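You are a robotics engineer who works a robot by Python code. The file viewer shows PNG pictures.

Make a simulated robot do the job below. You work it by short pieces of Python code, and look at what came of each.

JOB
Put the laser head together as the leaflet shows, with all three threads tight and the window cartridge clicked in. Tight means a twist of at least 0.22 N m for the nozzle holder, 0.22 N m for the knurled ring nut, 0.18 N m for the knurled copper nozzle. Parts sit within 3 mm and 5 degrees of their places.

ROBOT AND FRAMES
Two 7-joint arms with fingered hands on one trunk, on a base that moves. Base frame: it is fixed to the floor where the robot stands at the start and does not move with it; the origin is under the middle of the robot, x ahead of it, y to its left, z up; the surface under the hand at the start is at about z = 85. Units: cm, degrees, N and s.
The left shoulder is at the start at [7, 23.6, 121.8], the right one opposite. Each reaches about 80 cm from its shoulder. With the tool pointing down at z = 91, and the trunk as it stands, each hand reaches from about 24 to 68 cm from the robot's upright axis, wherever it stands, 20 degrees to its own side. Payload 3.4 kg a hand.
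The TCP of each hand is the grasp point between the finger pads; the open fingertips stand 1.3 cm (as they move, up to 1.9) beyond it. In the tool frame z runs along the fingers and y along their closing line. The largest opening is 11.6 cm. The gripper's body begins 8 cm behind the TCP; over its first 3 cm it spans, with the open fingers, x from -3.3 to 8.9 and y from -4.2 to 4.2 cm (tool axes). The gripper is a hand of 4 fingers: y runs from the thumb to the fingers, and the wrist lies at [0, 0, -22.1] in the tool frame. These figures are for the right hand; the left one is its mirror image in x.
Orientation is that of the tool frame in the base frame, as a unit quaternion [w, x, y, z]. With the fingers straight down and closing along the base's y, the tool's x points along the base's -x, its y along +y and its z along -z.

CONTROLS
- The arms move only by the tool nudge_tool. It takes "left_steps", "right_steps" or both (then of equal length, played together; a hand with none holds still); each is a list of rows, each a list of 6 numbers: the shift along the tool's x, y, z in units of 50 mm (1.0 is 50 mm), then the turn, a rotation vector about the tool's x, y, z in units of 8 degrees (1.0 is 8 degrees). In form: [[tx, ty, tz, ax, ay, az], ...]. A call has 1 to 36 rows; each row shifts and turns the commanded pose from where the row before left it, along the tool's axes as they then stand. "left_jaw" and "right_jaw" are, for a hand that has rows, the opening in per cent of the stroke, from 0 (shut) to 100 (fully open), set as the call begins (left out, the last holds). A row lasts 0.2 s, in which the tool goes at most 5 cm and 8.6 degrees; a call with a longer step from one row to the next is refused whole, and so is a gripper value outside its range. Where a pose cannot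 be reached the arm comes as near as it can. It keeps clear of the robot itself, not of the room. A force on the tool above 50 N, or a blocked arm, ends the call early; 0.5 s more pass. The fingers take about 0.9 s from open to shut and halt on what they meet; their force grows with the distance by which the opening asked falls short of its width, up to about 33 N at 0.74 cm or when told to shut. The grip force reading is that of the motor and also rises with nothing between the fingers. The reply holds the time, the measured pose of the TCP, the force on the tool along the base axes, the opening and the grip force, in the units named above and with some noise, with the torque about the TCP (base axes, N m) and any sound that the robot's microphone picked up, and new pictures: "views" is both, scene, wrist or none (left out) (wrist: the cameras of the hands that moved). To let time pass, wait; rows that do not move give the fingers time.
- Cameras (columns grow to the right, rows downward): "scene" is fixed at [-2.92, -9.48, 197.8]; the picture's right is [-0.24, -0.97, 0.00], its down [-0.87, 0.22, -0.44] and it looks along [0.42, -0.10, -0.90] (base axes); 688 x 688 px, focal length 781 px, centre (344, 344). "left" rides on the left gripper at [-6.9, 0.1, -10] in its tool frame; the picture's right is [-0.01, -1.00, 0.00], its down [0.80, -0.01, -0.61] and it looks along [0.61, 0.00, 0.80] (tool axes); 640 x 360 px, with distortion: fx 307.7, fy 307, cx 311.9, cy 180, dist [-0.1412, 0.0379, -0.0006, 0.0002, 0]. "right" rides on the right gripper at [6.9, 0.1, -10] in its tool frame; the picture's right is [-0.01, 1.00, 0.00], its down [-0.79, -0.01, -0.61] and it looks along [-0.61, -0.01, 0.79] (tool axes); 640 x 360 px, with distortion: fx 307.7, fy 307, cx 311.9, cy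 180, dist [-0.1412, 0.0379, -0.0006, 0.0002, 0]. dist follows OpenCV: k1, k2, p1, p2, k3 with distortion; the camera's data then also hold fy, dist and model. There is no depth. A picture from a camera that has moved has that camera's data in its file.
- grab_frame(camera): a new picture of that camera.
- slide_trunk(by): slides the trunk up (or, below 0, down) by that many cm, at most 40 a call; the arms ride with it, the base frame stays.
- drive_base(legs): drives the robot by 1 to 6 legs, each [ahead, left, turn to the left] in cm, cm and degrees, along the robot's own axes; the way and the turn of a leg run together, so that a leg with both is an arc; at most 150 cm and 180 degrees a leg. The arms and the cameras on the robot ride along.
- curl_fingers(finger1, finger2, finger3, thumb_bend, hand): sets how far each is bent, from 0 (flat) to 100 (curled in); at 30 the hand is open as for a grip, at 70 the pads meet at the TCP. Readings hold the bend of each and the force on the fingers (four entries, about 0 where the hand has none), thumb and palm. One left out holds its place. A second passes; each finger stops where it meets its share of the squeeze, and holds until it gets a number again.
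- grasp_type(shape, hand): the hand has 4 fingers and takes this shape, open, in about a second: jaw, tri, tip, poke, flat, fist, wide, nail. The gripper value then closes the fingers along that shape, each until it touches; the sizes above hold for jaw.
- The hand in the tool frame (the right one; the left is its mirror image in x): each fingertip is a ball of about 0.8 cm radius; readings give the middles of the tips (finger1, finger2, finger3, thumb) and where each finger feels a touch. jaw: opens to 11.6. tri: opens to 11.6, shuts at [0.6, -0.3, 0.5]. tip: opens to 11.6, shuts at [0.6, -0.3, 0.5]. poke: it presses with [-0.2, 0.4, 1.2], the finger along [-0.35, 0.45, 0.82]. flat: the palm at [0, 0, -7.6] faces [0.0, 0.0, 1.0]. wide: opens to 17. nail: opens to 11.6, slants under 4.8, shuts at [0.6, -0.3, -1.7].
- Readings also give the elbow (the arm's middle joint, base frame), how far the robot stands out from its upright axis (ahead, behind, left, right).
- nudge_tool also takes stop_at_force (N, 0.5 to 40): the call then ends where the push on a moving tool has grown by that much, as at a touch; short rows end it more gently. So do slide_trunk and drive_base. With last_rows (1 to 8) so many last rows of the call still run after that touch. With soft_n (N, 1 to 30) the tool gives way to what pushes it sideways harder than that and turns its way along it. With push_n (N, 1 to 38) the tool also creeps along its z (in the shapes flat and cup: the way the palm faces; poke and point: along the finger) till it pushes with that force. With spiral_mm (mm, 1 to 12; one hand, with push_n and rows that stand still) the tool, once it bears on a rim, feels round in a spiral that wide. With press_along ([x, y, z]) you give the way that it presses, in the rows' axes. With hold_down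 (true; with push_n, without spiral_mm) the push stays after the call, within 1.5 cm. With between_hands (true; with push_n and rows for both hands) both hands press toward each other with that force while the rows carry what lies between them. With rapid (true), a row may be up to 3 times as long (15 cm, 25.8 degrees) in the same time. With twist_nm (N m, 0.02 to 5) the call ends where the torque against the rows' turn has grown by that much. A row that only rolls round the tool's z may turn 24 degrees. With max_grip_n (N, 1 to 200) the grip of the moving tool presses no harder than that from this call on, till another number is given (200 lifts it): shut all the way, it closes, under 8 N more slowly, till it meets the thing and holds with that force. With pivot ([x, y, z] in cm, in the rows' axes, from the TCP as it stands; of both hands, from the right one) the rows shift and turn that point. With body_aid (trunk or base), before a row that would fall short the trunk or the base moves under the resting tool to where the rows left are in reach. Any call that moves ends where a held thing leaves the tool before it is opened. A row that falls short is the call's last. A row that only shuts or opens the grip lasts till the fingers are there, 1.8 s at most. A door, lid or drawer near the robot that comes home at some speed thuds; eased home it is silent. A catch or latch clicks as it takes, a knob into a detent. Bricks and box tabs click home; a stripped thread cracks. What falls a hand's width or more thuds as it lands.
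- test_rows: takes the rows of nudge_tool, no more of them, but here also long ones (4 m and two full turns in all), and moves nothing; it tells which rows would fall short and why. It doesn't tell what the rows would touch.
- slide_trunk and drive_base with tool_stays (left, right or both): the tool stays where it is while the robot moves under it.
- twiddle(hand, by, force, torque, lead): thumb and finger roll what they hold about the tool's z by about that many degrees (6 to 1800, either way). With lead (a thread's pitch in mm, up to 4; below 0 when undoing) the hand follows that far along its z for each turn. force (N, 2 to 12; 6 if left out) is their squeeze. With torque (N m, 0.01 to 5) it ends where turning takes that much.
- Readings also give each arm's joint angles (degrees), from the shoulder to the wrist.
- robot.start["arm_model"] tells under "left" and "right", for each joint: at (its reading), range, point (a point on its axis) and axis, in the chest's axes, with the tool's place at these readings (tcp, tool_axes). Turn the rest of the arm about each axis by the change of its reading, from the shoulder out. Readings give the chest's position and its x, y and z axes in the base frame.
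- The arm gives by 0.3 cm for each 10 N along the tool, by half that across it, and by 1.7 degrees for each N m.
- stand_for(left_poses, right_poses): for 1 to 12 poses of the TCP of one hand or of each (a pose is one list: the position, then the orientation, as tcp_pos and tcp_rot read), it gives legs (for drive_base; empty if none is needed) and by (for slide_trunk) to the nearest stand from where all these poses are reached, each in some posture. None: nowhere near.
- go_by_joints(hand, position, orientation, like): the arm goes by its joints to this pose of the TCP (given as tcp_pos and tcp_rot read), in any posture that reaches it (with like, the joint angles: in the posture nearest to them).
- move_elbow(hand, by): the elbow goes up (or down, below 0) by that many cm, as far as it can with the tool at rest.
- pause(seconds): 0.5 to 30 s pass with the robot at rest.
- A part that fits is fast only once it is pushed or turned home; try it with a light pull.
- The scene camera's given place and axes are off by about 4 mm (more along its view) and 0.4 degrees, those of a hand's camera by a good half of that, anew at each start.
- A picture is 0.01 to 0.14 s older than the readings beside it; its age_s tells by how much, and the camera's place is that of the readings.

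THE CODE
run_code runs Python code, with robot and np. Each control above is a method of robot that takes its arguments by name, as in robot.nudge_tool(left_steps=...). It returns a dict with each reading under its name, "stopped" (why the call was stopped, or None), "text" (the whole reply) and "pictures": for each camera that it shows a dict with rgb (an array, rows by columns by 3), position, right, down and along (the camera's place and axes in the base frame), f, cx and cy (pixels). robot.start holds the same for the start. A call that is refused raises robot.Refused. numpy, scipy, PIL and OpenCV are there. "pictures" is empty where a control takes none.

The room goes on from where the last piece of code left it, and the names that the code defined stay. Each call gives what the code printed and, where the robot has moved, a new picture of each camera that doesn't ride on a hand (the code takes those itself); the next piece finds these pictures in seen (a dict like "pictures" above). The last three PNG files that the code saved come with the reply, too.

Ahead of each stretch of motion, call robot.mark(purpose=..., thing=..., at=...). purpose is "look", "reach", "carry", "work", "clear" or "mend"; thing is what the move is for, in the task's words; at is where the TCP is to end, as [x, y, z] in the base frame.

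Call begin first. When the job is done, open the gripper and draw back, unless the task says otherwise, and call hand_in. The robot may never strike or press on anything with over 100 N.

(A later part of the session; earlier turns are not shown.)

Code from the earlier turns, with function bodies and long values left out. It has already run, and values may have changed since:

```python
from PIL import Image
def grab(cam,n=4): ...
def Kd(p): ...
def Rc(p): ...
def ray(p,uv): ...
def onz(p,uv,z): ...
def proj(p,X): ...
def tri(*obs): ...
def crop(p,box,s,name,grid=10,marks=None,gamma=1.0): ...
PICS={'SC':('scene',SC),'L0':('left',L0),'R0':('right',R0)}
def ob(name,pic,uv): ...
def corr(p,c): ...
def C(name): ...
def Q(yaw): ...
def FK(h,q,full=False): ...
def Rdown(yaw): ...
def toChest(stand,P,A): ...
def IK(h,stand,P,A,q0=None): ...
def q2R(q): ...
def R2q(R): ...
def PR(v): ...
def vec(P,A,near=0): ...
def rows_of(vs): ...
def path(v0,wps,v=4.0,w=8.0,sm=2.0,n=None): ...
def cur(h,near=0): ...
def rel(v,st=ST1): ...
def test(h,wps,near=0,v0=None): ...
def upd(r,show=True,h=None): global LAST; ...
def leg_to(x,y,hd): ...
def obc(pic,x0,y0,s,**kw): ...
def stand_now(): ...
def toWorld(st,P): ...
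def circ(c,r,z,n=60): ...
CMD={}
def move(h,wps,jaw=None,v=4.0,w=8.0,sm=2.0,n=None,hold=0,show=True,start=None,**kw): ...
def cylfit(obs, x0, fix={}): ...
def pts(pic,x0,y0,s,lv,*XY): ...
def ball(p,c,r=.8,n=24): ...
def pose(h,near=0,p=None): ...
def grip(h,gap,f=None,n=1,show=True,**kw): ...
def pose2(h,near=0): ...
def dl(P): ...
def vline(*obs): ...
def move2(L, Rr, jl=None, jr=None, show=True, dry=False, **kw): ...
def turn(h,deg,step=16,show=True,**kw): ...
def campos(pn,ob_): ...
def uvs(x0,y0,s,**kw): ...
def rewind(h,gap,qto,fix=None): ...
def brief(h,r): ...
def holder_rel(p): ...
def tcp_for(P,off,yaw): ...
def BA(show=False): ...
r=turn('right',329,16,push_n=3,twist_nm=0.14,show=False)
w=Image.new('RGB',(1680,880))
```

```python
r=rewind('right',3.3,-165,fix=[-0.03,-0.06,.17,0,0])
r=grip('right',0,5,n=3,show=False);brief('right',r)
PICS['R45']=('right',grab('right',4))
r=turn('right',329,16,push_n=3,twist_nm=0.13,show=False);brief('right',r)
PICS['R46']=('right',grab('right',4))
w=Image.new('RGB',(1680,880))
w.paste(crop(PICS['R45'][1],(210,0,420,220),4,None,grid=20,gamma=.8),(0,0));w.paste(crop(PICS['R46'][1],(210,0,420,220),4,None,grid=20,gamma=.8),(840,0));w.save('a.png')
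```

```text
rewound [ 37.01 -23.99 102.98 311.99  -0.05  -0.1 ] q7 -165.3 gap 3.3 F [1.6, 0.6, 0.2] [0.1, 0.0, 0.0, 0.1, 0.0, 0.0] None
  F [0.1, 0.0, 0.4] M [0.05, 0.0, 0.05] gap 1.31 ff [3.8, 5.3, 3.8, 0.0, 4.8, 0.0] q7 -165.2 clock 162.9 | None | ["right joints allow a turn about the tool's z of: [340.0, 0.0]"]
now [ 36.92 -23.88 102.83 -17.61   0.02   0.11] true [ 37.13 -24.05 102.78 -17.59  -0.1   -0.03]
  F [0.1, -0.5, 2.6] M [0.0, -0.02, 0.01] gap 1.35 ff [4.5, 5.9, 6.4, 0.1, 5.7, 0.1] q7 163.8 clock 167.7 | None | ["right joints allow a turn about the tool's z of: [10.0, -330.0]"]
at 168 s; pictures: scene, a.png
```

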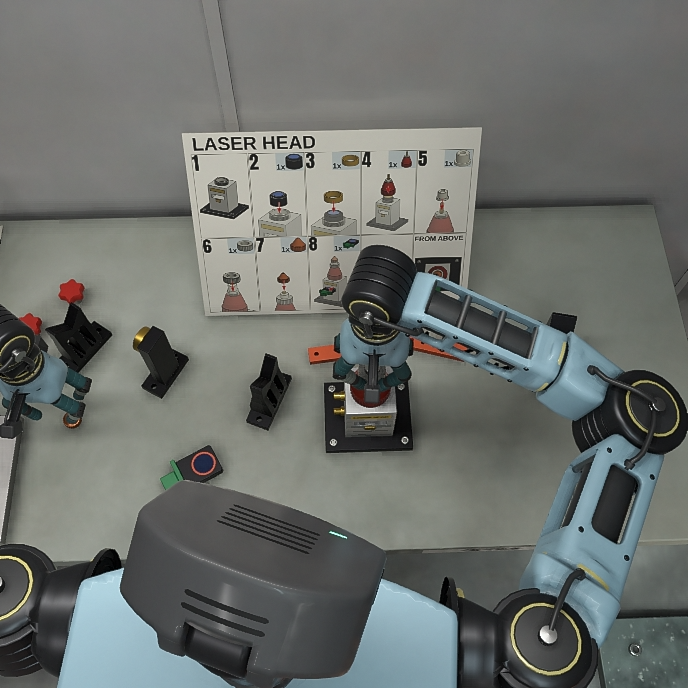

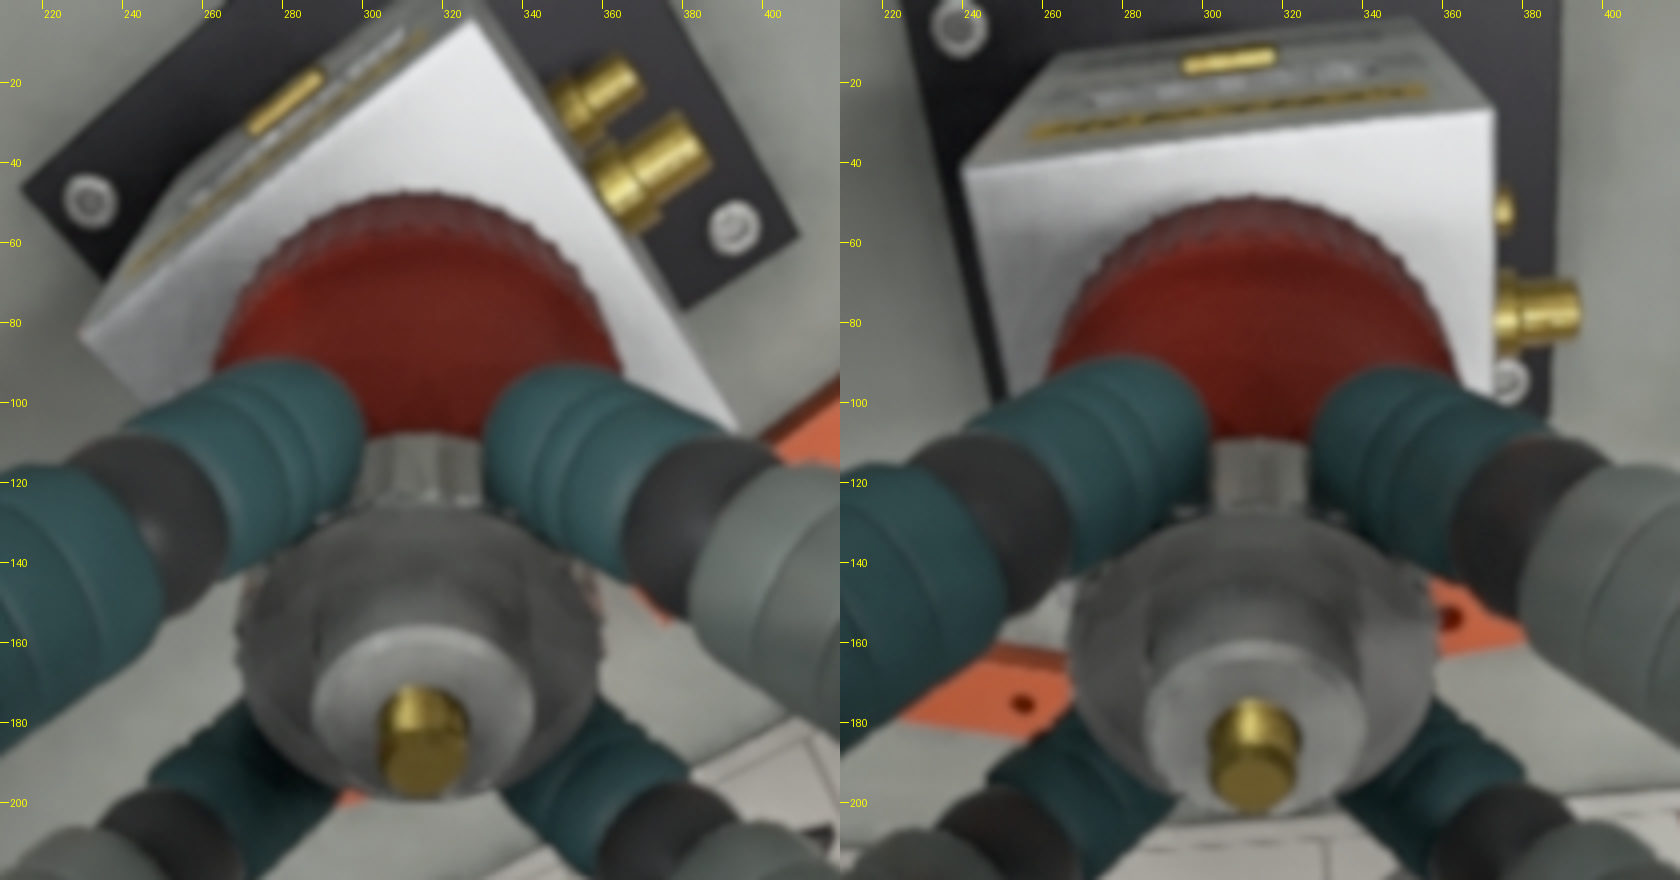

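```python
r=rewind('right',3.3,-30,fix=[0.05,-0.08,.17,0,0])
r=grip('right',0,8,n=3,show=False);brief('right',r);print(r['right_fingertips'],r['right_touch'])
PICS['R47']=('right',grab('right',4))
rows=[[0,0,0,0,0,12/8]]*6+[[0,0,0,0,0,6/8]]*8+[[0,0,0,0,0,2/8]]*2
r=upd(robot.nudge_tool(right_steps=rows,push_n=2),True,'right')
CMD['right']=cur('right',CMD['right'][3]-124)
PICS['R48']=('right',grab('right',4))
w=Image.new('RGB',(1680,880))
w.paste(crop(PICS['R47'][1],(210,0,420,220),4,None,grid=20,gamma=.8),(0,0));w.paste(crop(PICS['R48'][1],(210,0,420,220),4,None,grid=20,gamma=.8),(840,0));w.save('a.png')
```

```text
rewound [ 36.92 -24.24 102.85 176.56  -0.34   0.01] q7 -30.0 gap 3.26 F [0.5, -0.6, -0.4] [0.0, 0.0, 0.1, 0.0, 0.1, 0.1] None
  F [1.5, 2.1, 0.0] M [0.01, 0.03, -0.02] gap 1.4 ff [5.4, 5.1, 6.1, 0.1, 7.1, 0.0] q7 -29.8 clock 172.9 | None | ["right joints allow a turn about the tool's z of: [200.0, -140.0]"]
[[1.96, 1.38, 0.42], [-1.81, 1.41, 0.36], [-1.88, -1.49, 0.37], [1.96, -1.4, 0.33]] [[1.38, 1.11, 0.43], [-1.38, 1.07, 0.41], [-1.33, -1.2, 0.44], [1.34, -0.88, 0.41]]
clock: 176.6
right_tcp_pos: [37.03, -24.16, 102.68]
right_tcp_rot: [0.001, -0.443, 0.897, 0.001]
right_ft_force: [2.0, 3.1, 2.2]
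right_moment: [-0.02, 0.01, 0.1]
right_finger_gap: 1.27
right_grip_force: 8.0
right_shape: jaw
right_bend: [66.0, 66.0, 66.0, 66.0]
right_finger forces: [9.2, 8.4, 11.3, 0.0, 7.0, 0.1]
right_fingertips: [[1.96, 1.38, 0.42], [-1.81, 1.41, 0.36], [-1.95, -1.38, 0.41], [1.96, -1.4, 0.33]]
right_touch: [[1.43, 1.05, 0.39], [-1.29, 1.03, 0.41], [-1.48, -1.06, 0.37], [1.4, -0.92, 0.44]]
right_joint angles: [82.7, 32.2, -76.3, 108.0, -92.9, 100.9, 93.6]
right_elbow: [17.71, -47.34, 119.17]
right joints allow a turn about the tool's z of: [80.0, -260.0]
robot x, y, heading: [-0.88, -3.58, -18.8]
stops so far: 1
at 177 s; pictures: scene, a.png
```

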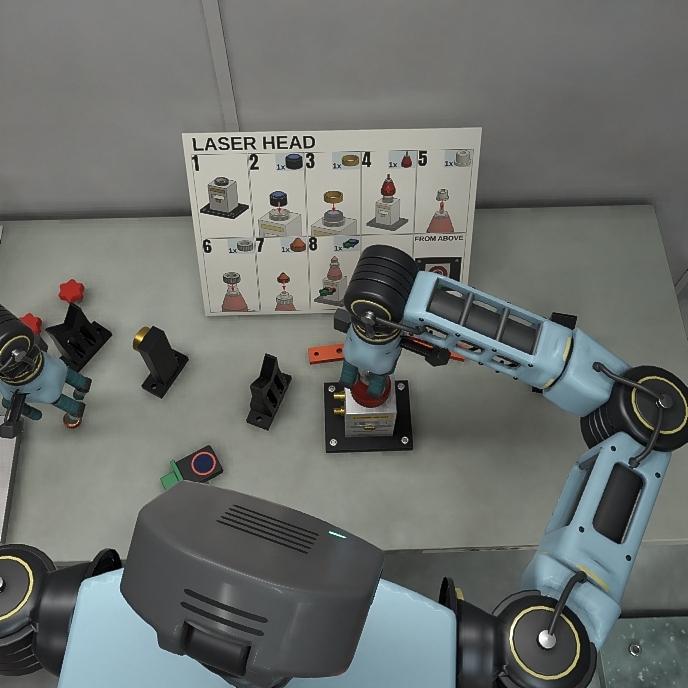

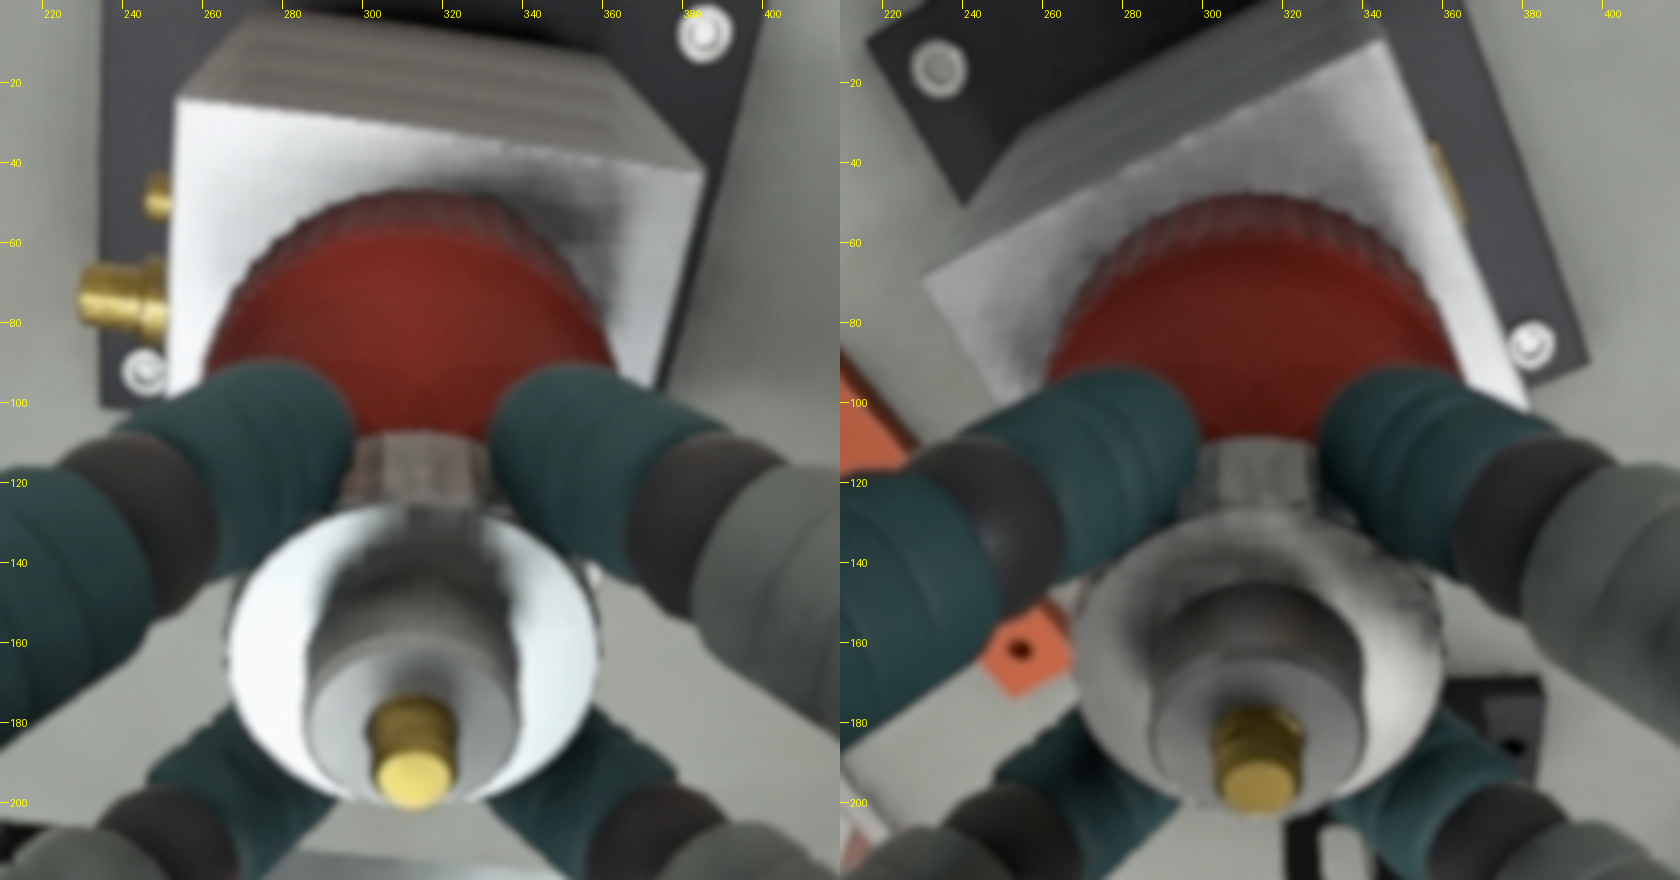

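```python
rows=[[0,0,0,0,0,4/8]]*5
r=upd(robot.nudge_tool(right_steps=rows),False);brief('right',r)
CMD['right']=cur('right',CMD['right'][3]-20);print(CMD['right'])
PICS['R49']=('right',grab('right',4))
w=Image.new('RGB',(1680,880))
w.paste(crop(PICS['R48'][1],(260,90,365,200),8,None,grid=20,gamma=.8),(0,0));w.paste(crop(PICS['R49'][1],(260,90,365,200),8,None,grid=20,gamma=.8),(840,0));w.save('a.png')
```

```text
F [0.0, 2.2, 0.6] M [0.0, 0.01, 0.19] gap 1.28 ff [11.5, 8.1, 11.3, 0.0, 6.6, 0.0] q7 113.0 clock 178.0 | None | ["right joints allow a turn about the tool's z of: [60.0, -280.0]"]
[ 37.02 -24.18 102.67  33.13   0.19   0.18]
at 178 s; pictures: scene, a.png
```

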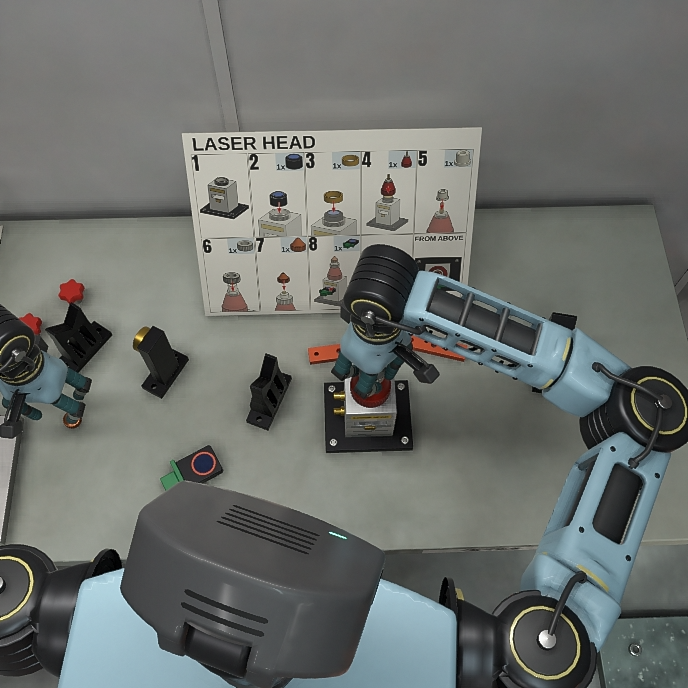

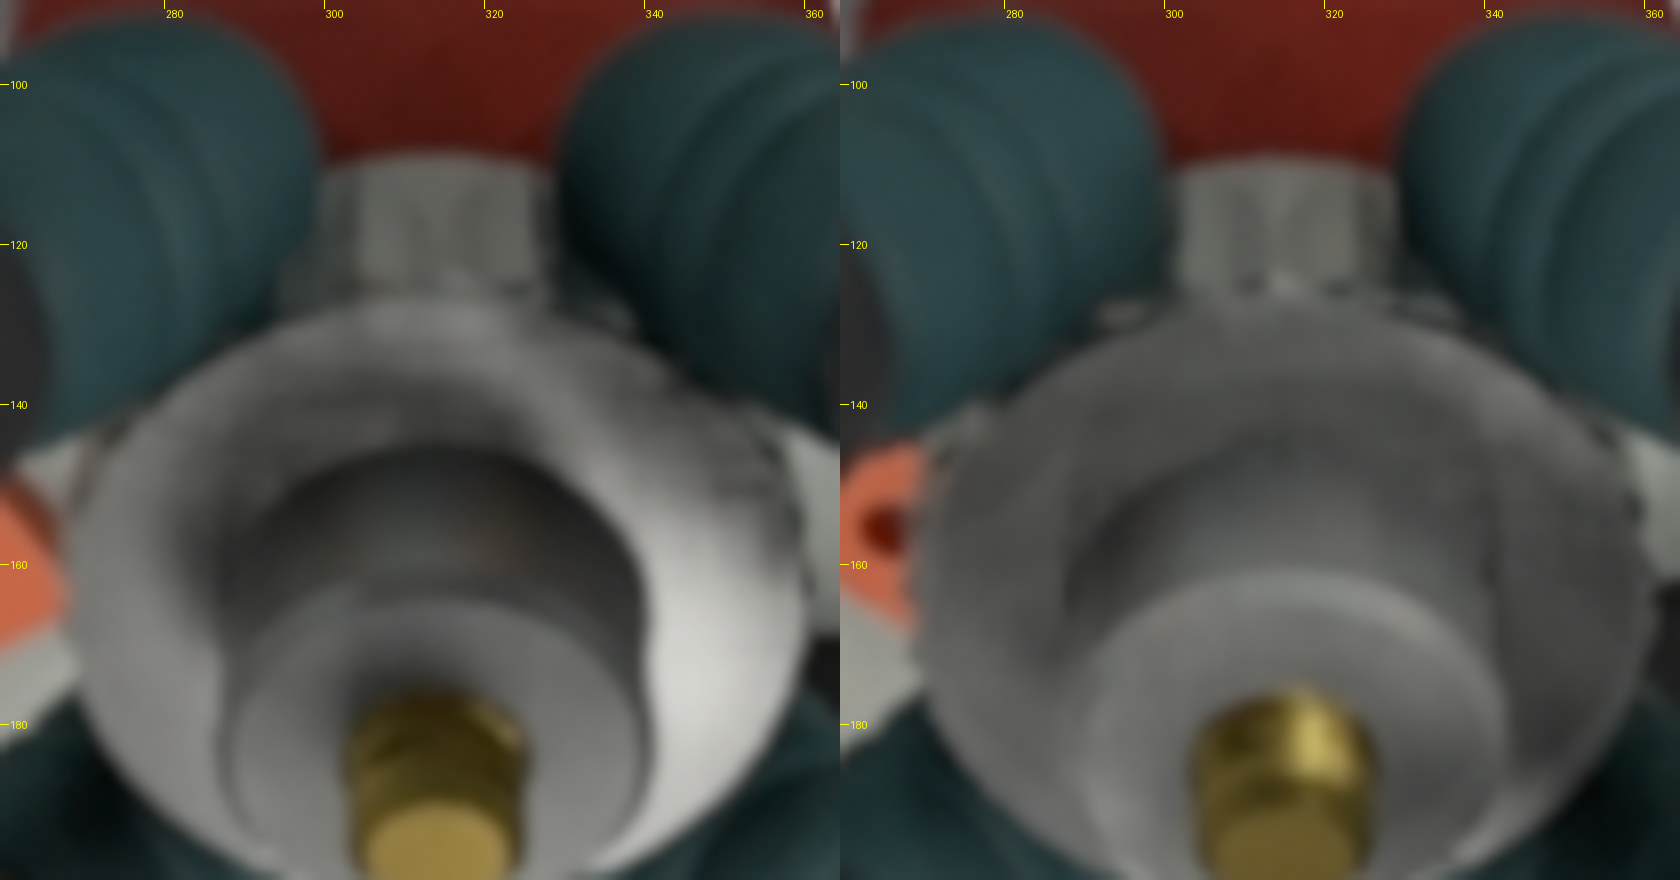

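```python
rows=[[0.]*6]*2+[[0,0,0,0,0,3/8]]*4
r=upd(robot.nudge_tool(right_steps=rows,max_grip_n=13),False);brief('right',r);print(r['right_fingertips'],r['right_touch'])
CMD['right']=cur('right',CMD['right'][3]-12);print(CMD['right'])
PICS['R50']=('right',grab('right',4))
w=Image.new('RGB',(1680,880))
w.paste(crop(PICS['R49'][1],(260,90,365,200),8,None,grid=20,gamma=.8),(0,0));w.paste(crop(PICS['R50'][1],(260,90,365,200),8,None,grid=20,gamma=.8),(840,0));w.save('a.png')
```

```text
F [0.4, 2.1, 1.1] M [0.05, 0.01, 0.23] gap 1.33 ff [18.5, 14.9, 16.9, 0.0, 9.6, 0.0] q7 125.3 clock 179.7 | None | ["right joints allow a turn about the tool's z of: [50.0, -290.0]"]
[[1.87, 1.24, 0.43], [-1.91, 1.41, 0.42], [-1.95, -1.38, 0.41], [1.94, -1.06, 0.38]] [[1.43, 1.13, 0.35], [-1.55, 1.11, 0.34], [-1.47, -0.96, 0.4], [1.44, -0.87, 0.41]]
[ 36.99 -24.18 102.63  20.98   0.04  -0.23]
at 180 s; pictures: scene, a.png
```

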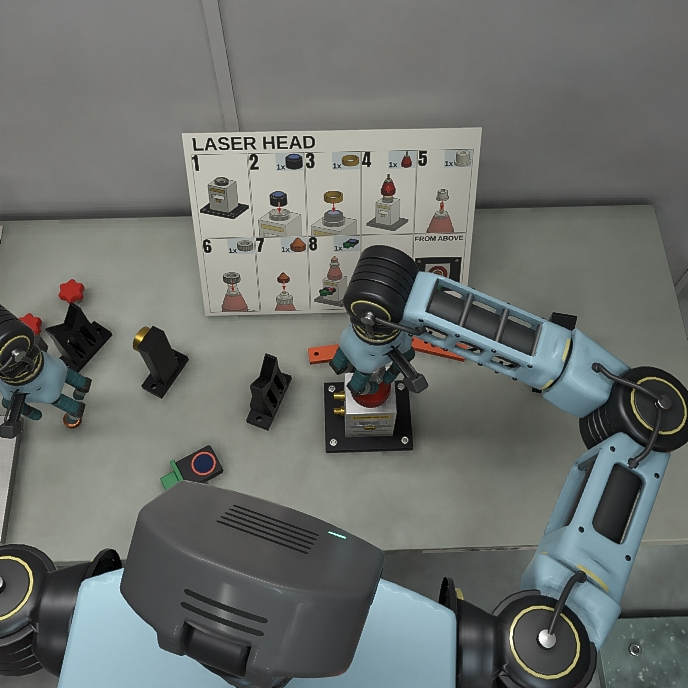

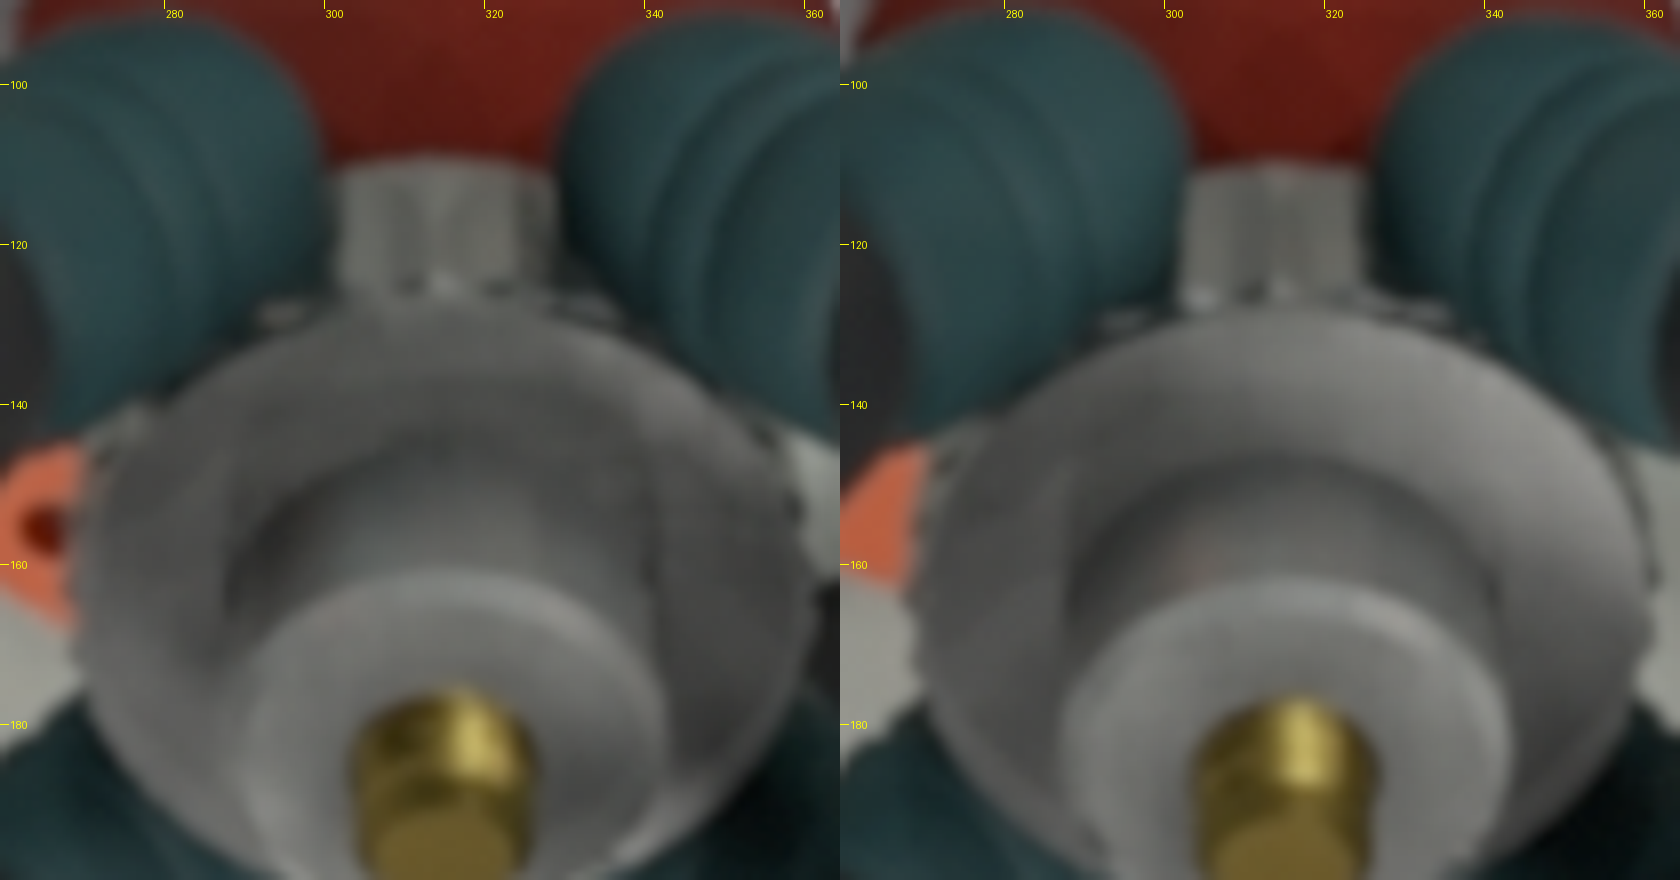

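```python
rows=[[0,0,0,0,0,4.5/8]]*4+[[0.]*6]*2
r=upd(robot.nudge_tool(right_steps=rows),False);brief('right',r)
CMD['right']=cur('right',CMD['right'][3]-18);print(CMD['right'])
PICS['R51']=('right',grab('right',4))
w=Image.new('RGB',(1680,880))
w.paste(crop(PICS['R50'][1],(260,90,365,200),8,None,grid=20,gamma=.8),(0,0));w.paste(crop(PICS['R51'][1],(260,90,365,200),8,None,grid=20,gamma=.8),(840,0));w.save('a.png')
```

```text
F [-0.9, 0.1, 1.1] M [0.0, 0.01, 0.3] gap 1.33 ff [19.8, 13.0, 18.0, 0.0, 11.4, 0.1] q7 143.2 clock 181.0 | None | ["right joints allow a turn about the tool's z of: [30.0, -310.0]"]
[ 37.04 -24.04 102.63   3.09   0.     0.  ]
at 181 s; pictures: scene, a.png
```

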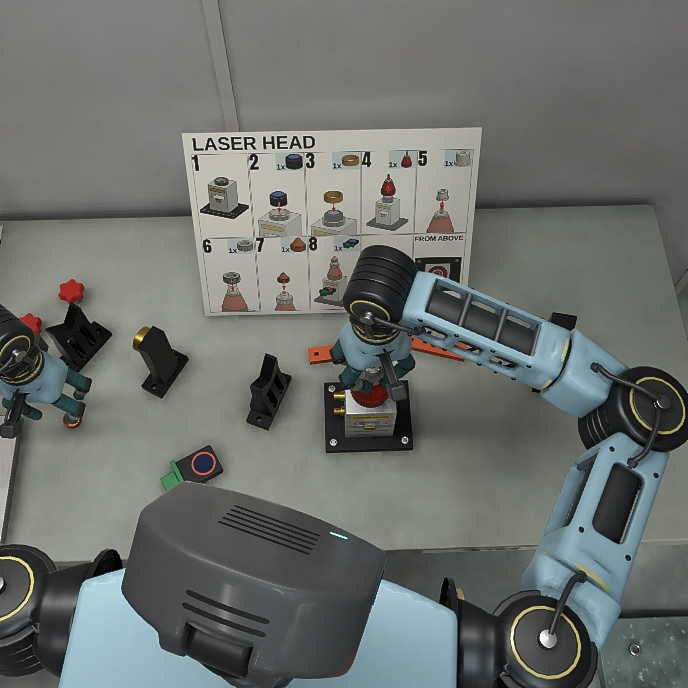

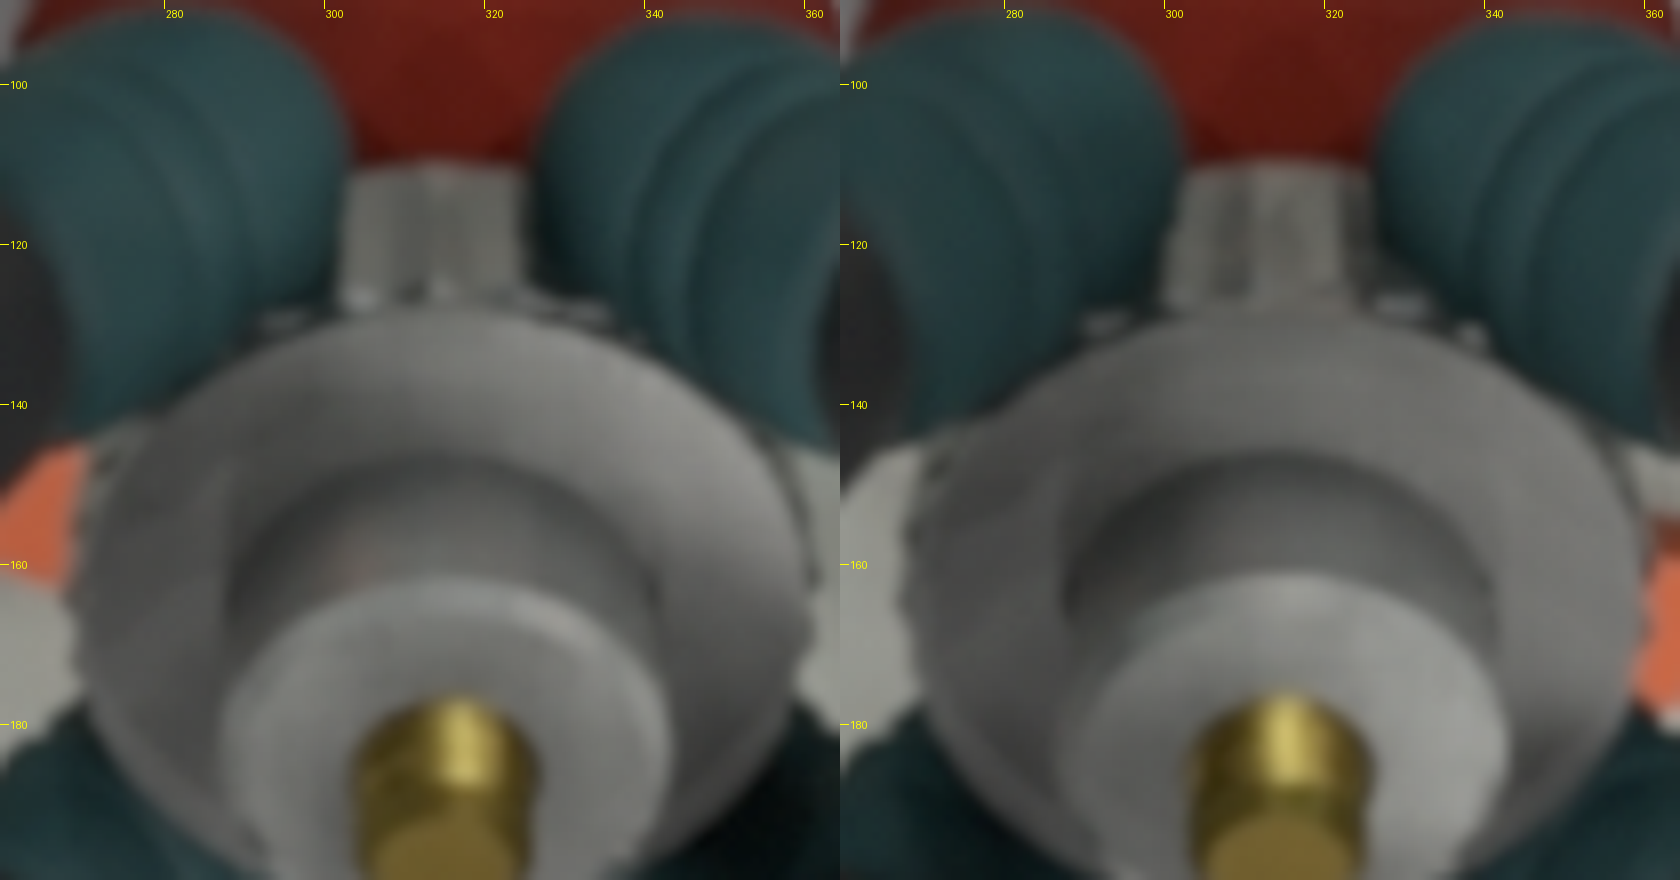

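```python
c=pose2('right',3);c[4:]=0;CMD['right']=c
robot.mark(purpose='clear',thing='knurled ring nut',at=[24.7,-43,97])
r=grip('right',3.6,show=False);brief('right',r)
gL=tcp_for([47.26,19.29,0],[-1.9,0,0],160);print(gL)
Rm=dict(wps=[[c[0],c[1],108.5,c[3]],[26,-41,107,50],[24.7,-43,97,78]],v=[2.5,4,3],w=8.3,stretch=False)
Lm=dict(wps=[[gL[0]-.1,gL[1]-.1,89.5,160],[gL[0]-.1,gL[1]-.1,86.9,160]],v=[1,.8],sm=1.5,stretch=False)
move2(Lm,Rm,dry=True)
robot.mark(purpose='reach',thing='knurled copper nozzle',at=[gL[0],gL[1],86.4])
r=move2(Lm,Rm,jl=3.5,show=False);brief('left',r);brief('right',r)
print('true',pose('left',160))
PICS['L52']=('left',grab('left',6));PICS['R52']=('right',grab('right',6));PICS['S52']=('scene',grab('scene',6))
crop(C('L52'),(220,50,400,230),6,'a.png',grid=20,gamma=.9)
crop(C('R52'),(0,0,640,360),2,'b.png',grid=40,gamma=.9)
crop(C('S52'),(335,345,405,440),12,'c.png',gamma=.8)
```

```text
F [0.4, -0.8, -0.2] M [-0.02, 0.02, 0.02] gap 3.66 ff [0.1, 0.1, 0.0, 0.1, 0.0, 0.1] q7 143.6 clock 182.5 | None | ["right joints allow a turn about the tool's z of: [30.0, -310.0]"]
[49.05 18.64  0.  ]
14 every row is in reach
left fingertips at the last pose, as now bent (base frame): [[46.5, 16.9, 86.4], [50.1, 15.6, 86.5], [51.9, 20.4, 86.5], [48.3, 21.8, 86.5]]
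right fingertips at the last pose, as now bent (base frame): [[21.5, -44.2, 96.4], [22.3, -40.5, 96.5], [27.5, -41.6, 96.4], [26.6, -45.3, 96.5]]
left rows 14 cmd [ 48.95  18.54  86.9  160.     0.     0.  ] meas [ 49.2   18.76  86.94 159.61  -0.27  -0.19]
right rows 14 cmd [ 24.7 -43.   97.   78.    0.    0. ] meas [ 24.66 -42.85  96.95  77.5    0.07  -0.09]
  F [0.5, 0.0, 0.2] M [-0.01, 0.0, 0.01] gap 3.59 ff [0.1, 0.0, 0.0, 0.0, 0.0, 0.1] q7 120.9 clock 186.6 | None | ["left joints allow a turn about the tool's z of: [290.0, -50.0]", "right joints allow a turn about the tool's z of: [130.0, -210.0]"]
  F [0.0, -0.2, 0.3] M [0.02, 0.0, 0.01] gap 3.58 ff [0.1, 0.0, 0.1, 0.0, 0.0, 0.0] q7 42.2 clock 186.6 | None | ["left joints allow a turn about the tool's z of: [290.0, -50.0]", "right joints allow a turn about the tool's z of: [130.0, -210.0]"]
true [ 49.22  18.66  87.   159.55  -0.23  -0.27]
at 187 s; pictures: scene, a.png, b.png, c.png
```

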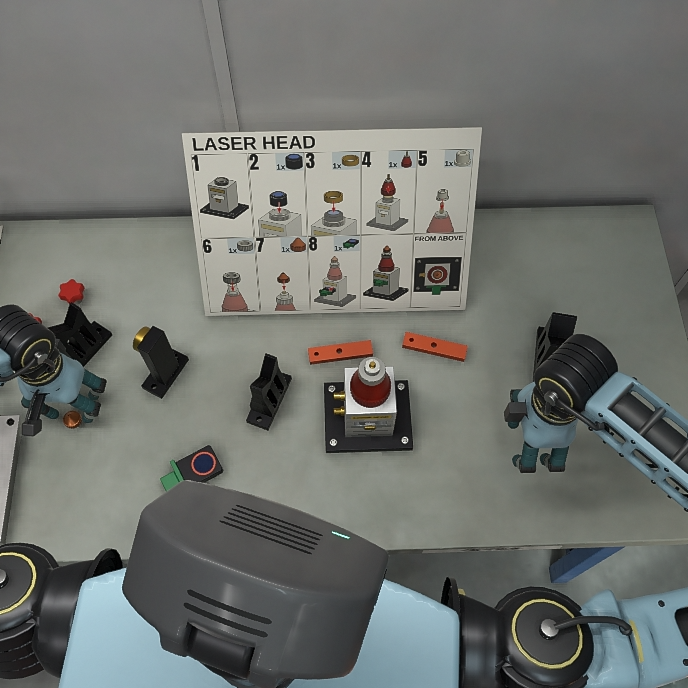

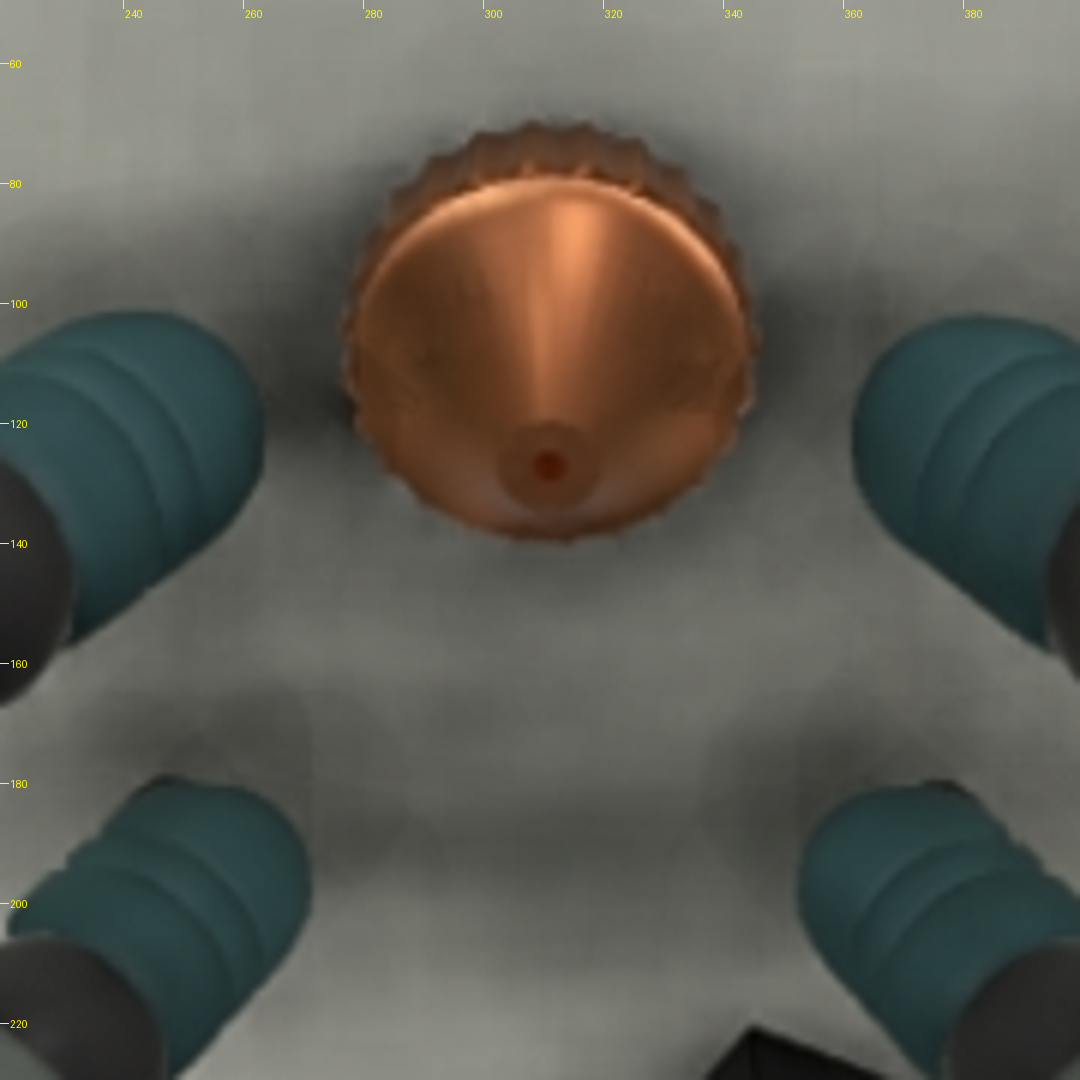

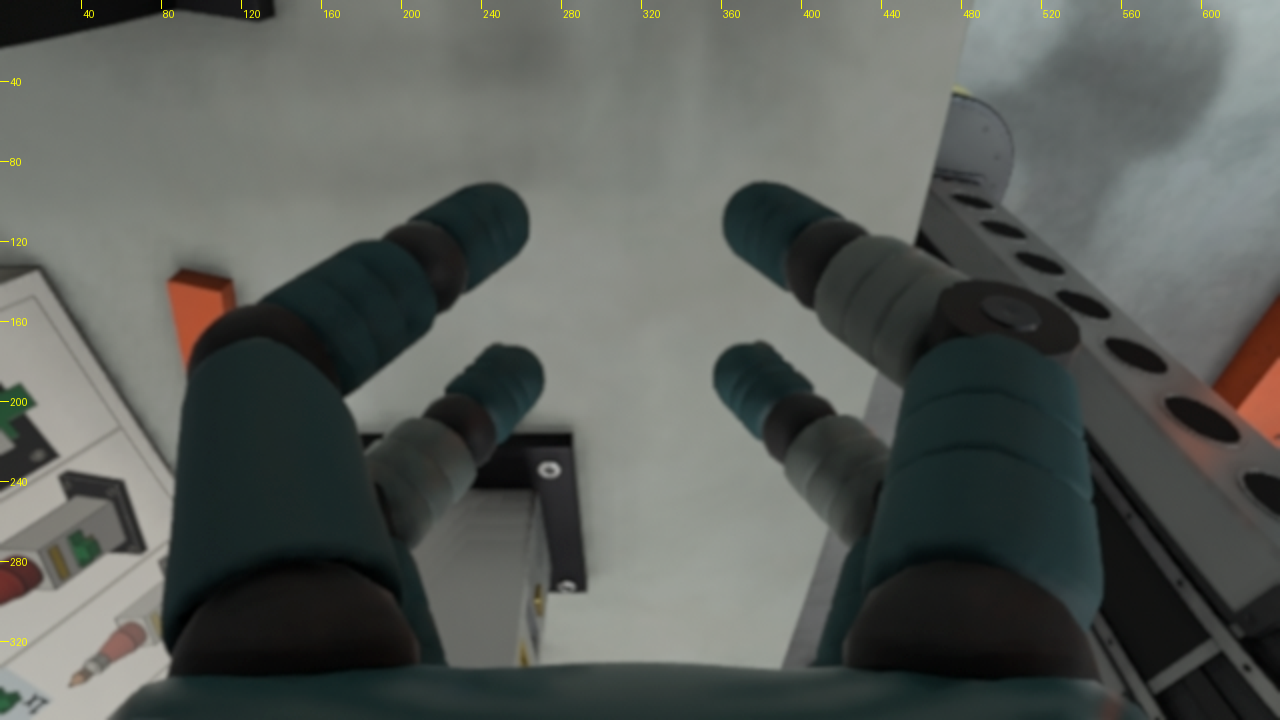

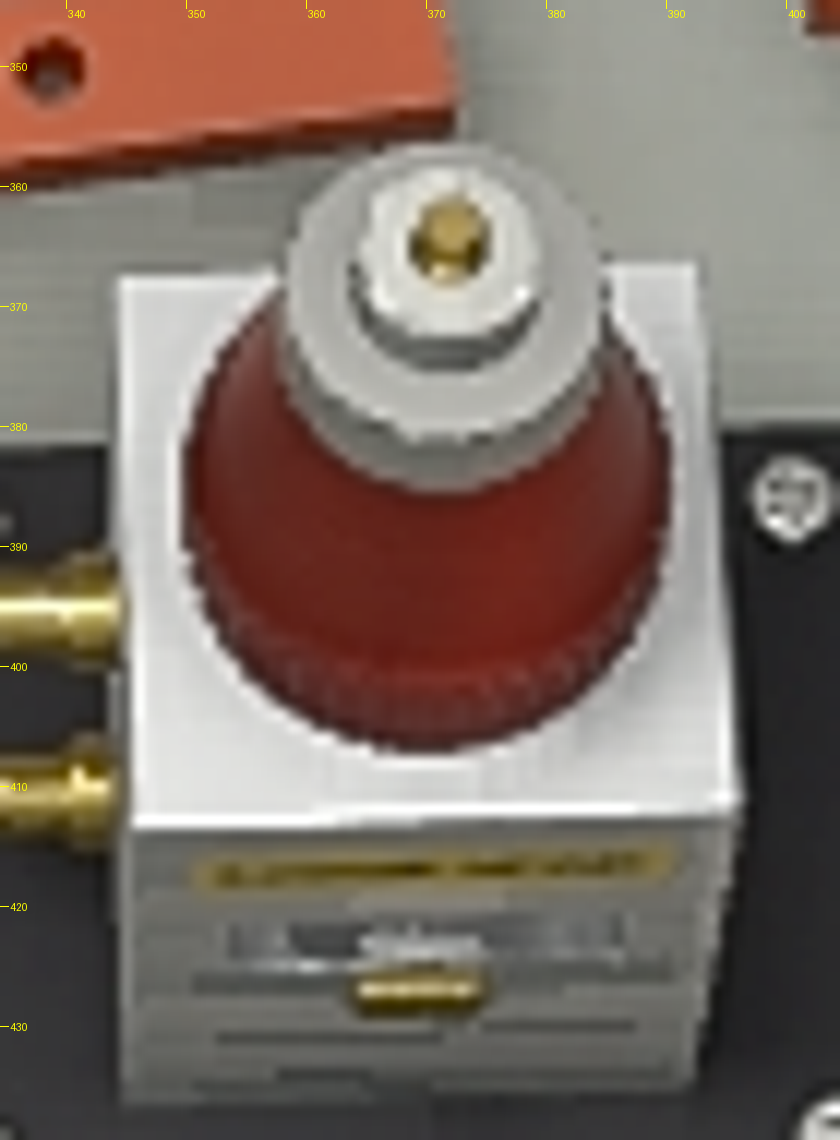

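```python
PICS['L53']=('left',grab('left',6)); PICS['S53']=('scene',grab('scene',6))
p=C('L53')
Image.fromarray(p['rgb']).resize((1280,720),Image.BICUBIC).save('a.png')
Image.fromarray(PICS['S53'][1]['rgb']).resize((1376,1376),Image.BICUBIC).save('b.png')
print(pose('left',160,PICS['L53'][1]))
```

```text
[ 49.22  18.66  87.   159.55  -0.23  -0.27]
at 187 s; pictures: a.png, b.png
```

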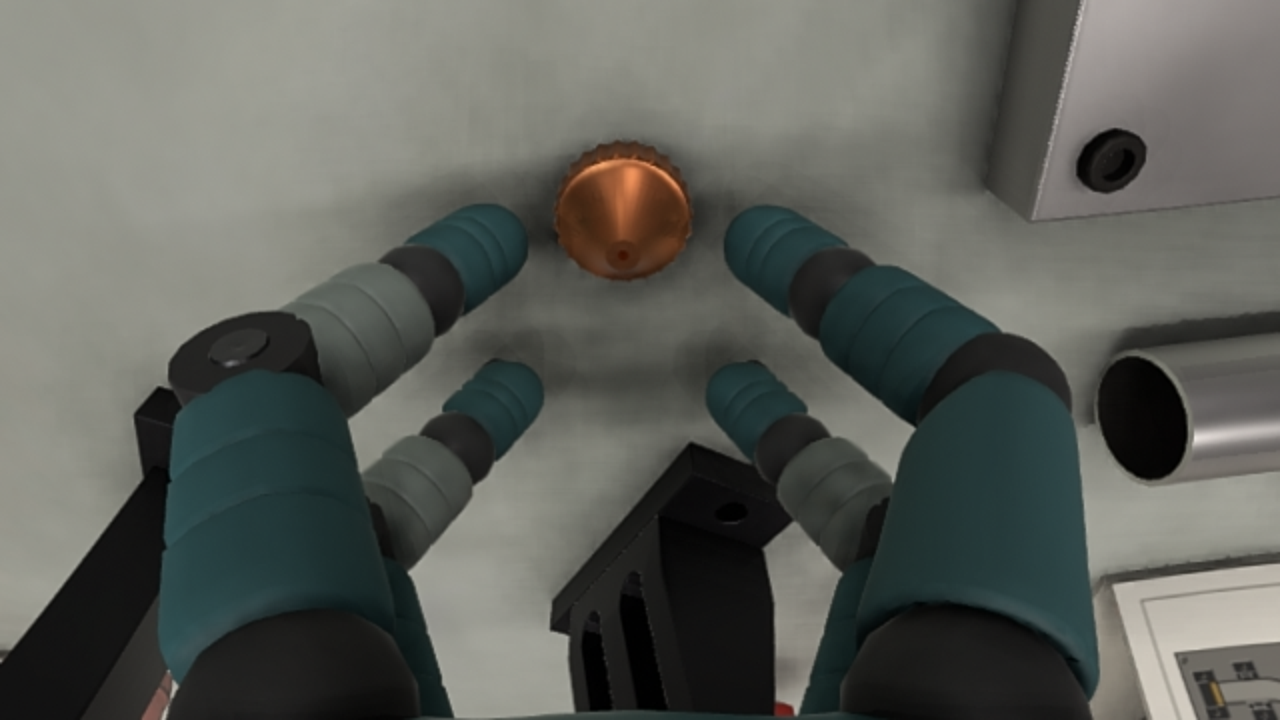

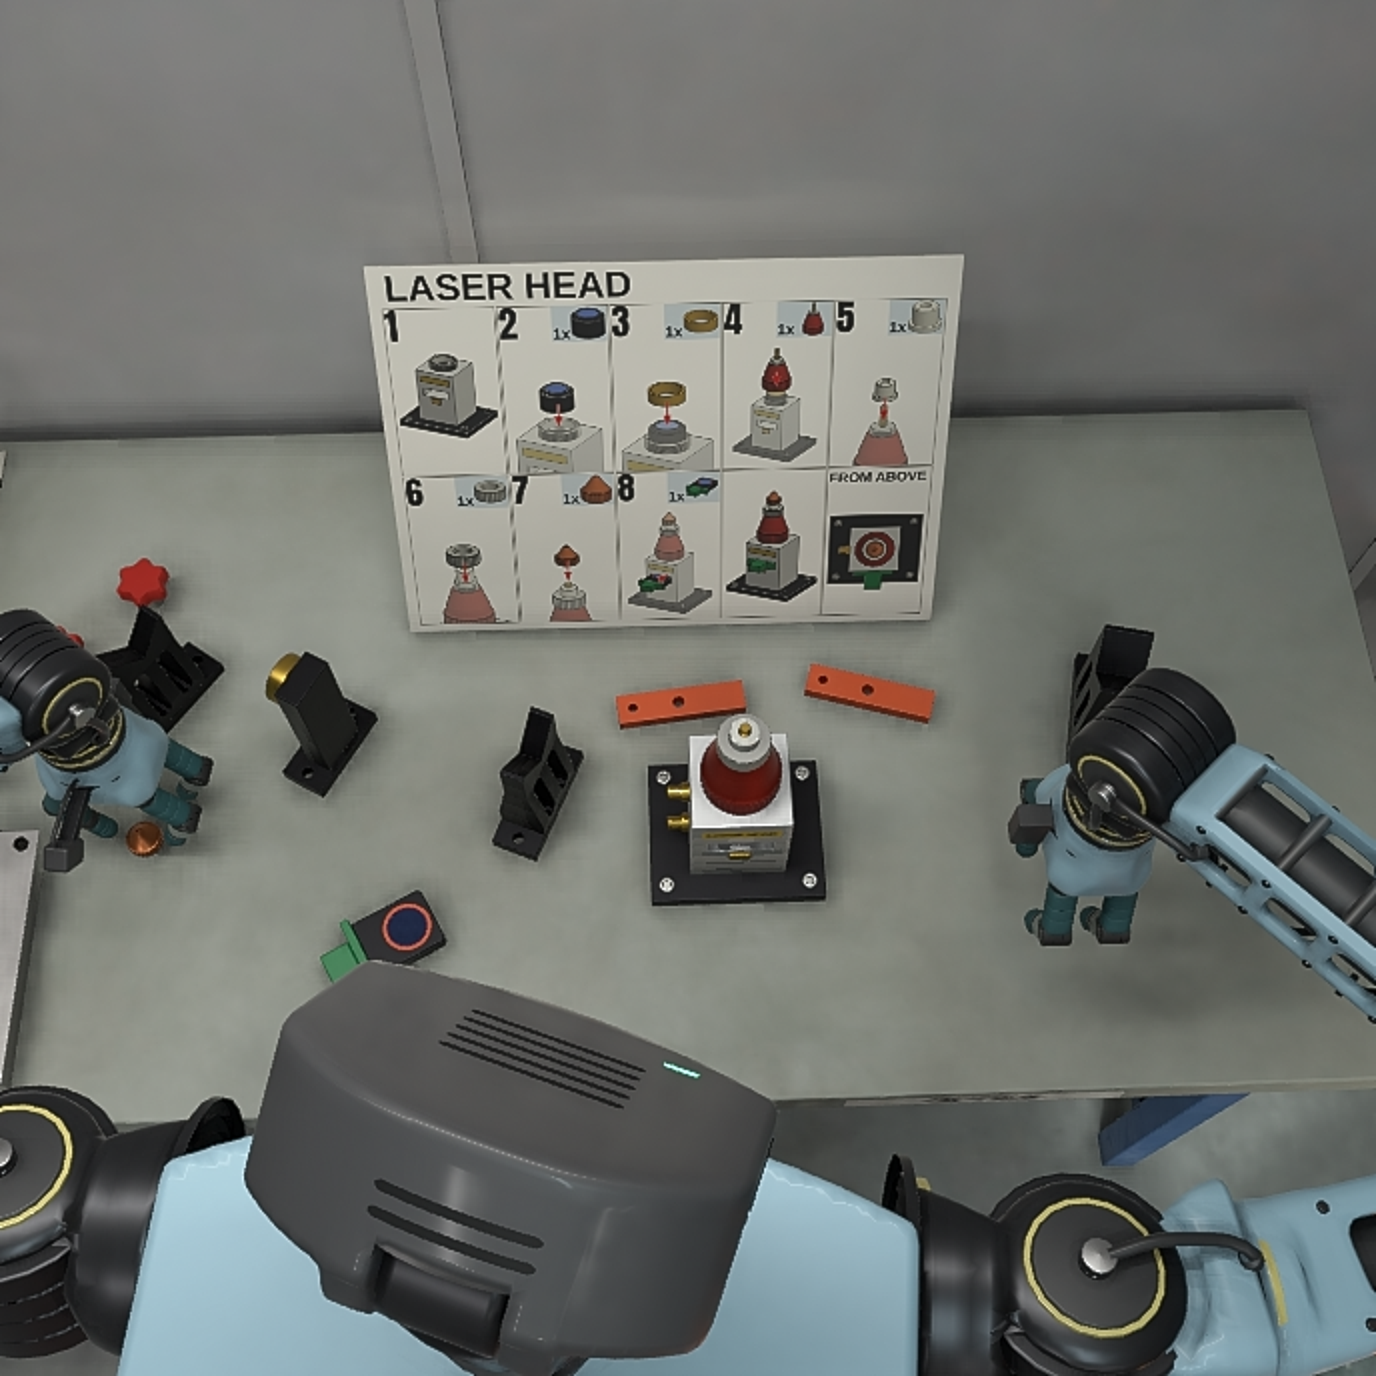

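```python
robot.mark(purpose='reach',thing='knurled copper nozzle',at=[49.05,18.64,86.4])
r=move('left',[[48.78,18.52,86.32,160]],v=0.3,sm=0,show=False,stop_at_force=3); brief('left',r)
PICS['L54']=('left',grab('left',6)); p=C('L54'); v=pose('left',160,PICS['L54'][1]); print(v, r['left_fingertips'])
P,A=PR(v)
tips=np.array(r['left_fingertips'])
c=P+A@np.array([-1.9,0,0.45]); print('pinch centre',c)
crop(p,(230,50,400,170),7,'a.png',marks=np.r_[proj(p,circ(c,1.31,85.85)),proj(p,circ(c,1.31,85.05)),proj(p,[[c[0],c[1],87.35]])])
```

```text
rows 3 cmd [ 48.78  18.52  86.32 160.     0.     0.  ] meas [ 48.96  18.52  86.31 159.61  -0.27  -0.19]
  F [0.3, 0.0, 0.4] M [-0.03, -0.03, 0.0] gap 3.59 ff [0.1, 0.2, 0.2, 0.0, 0.0, 0.1] q7 121.3 clock 187.6 | None | ["left joints allow a turn about the tool's z of: [290.0, -50.0]"]
[ 49.    18.58  86.42 159.51  -0.23  -0.24] [[-1.91, 2.56, 0.47], [1.91, 2.49, 0.5], [1.94, -2.57, 0.59], [-1.91, -2.6, 0.37]]
pinch centre [47.22 19.24 85.96]
at 188 s; pictures: scene, a.png
```

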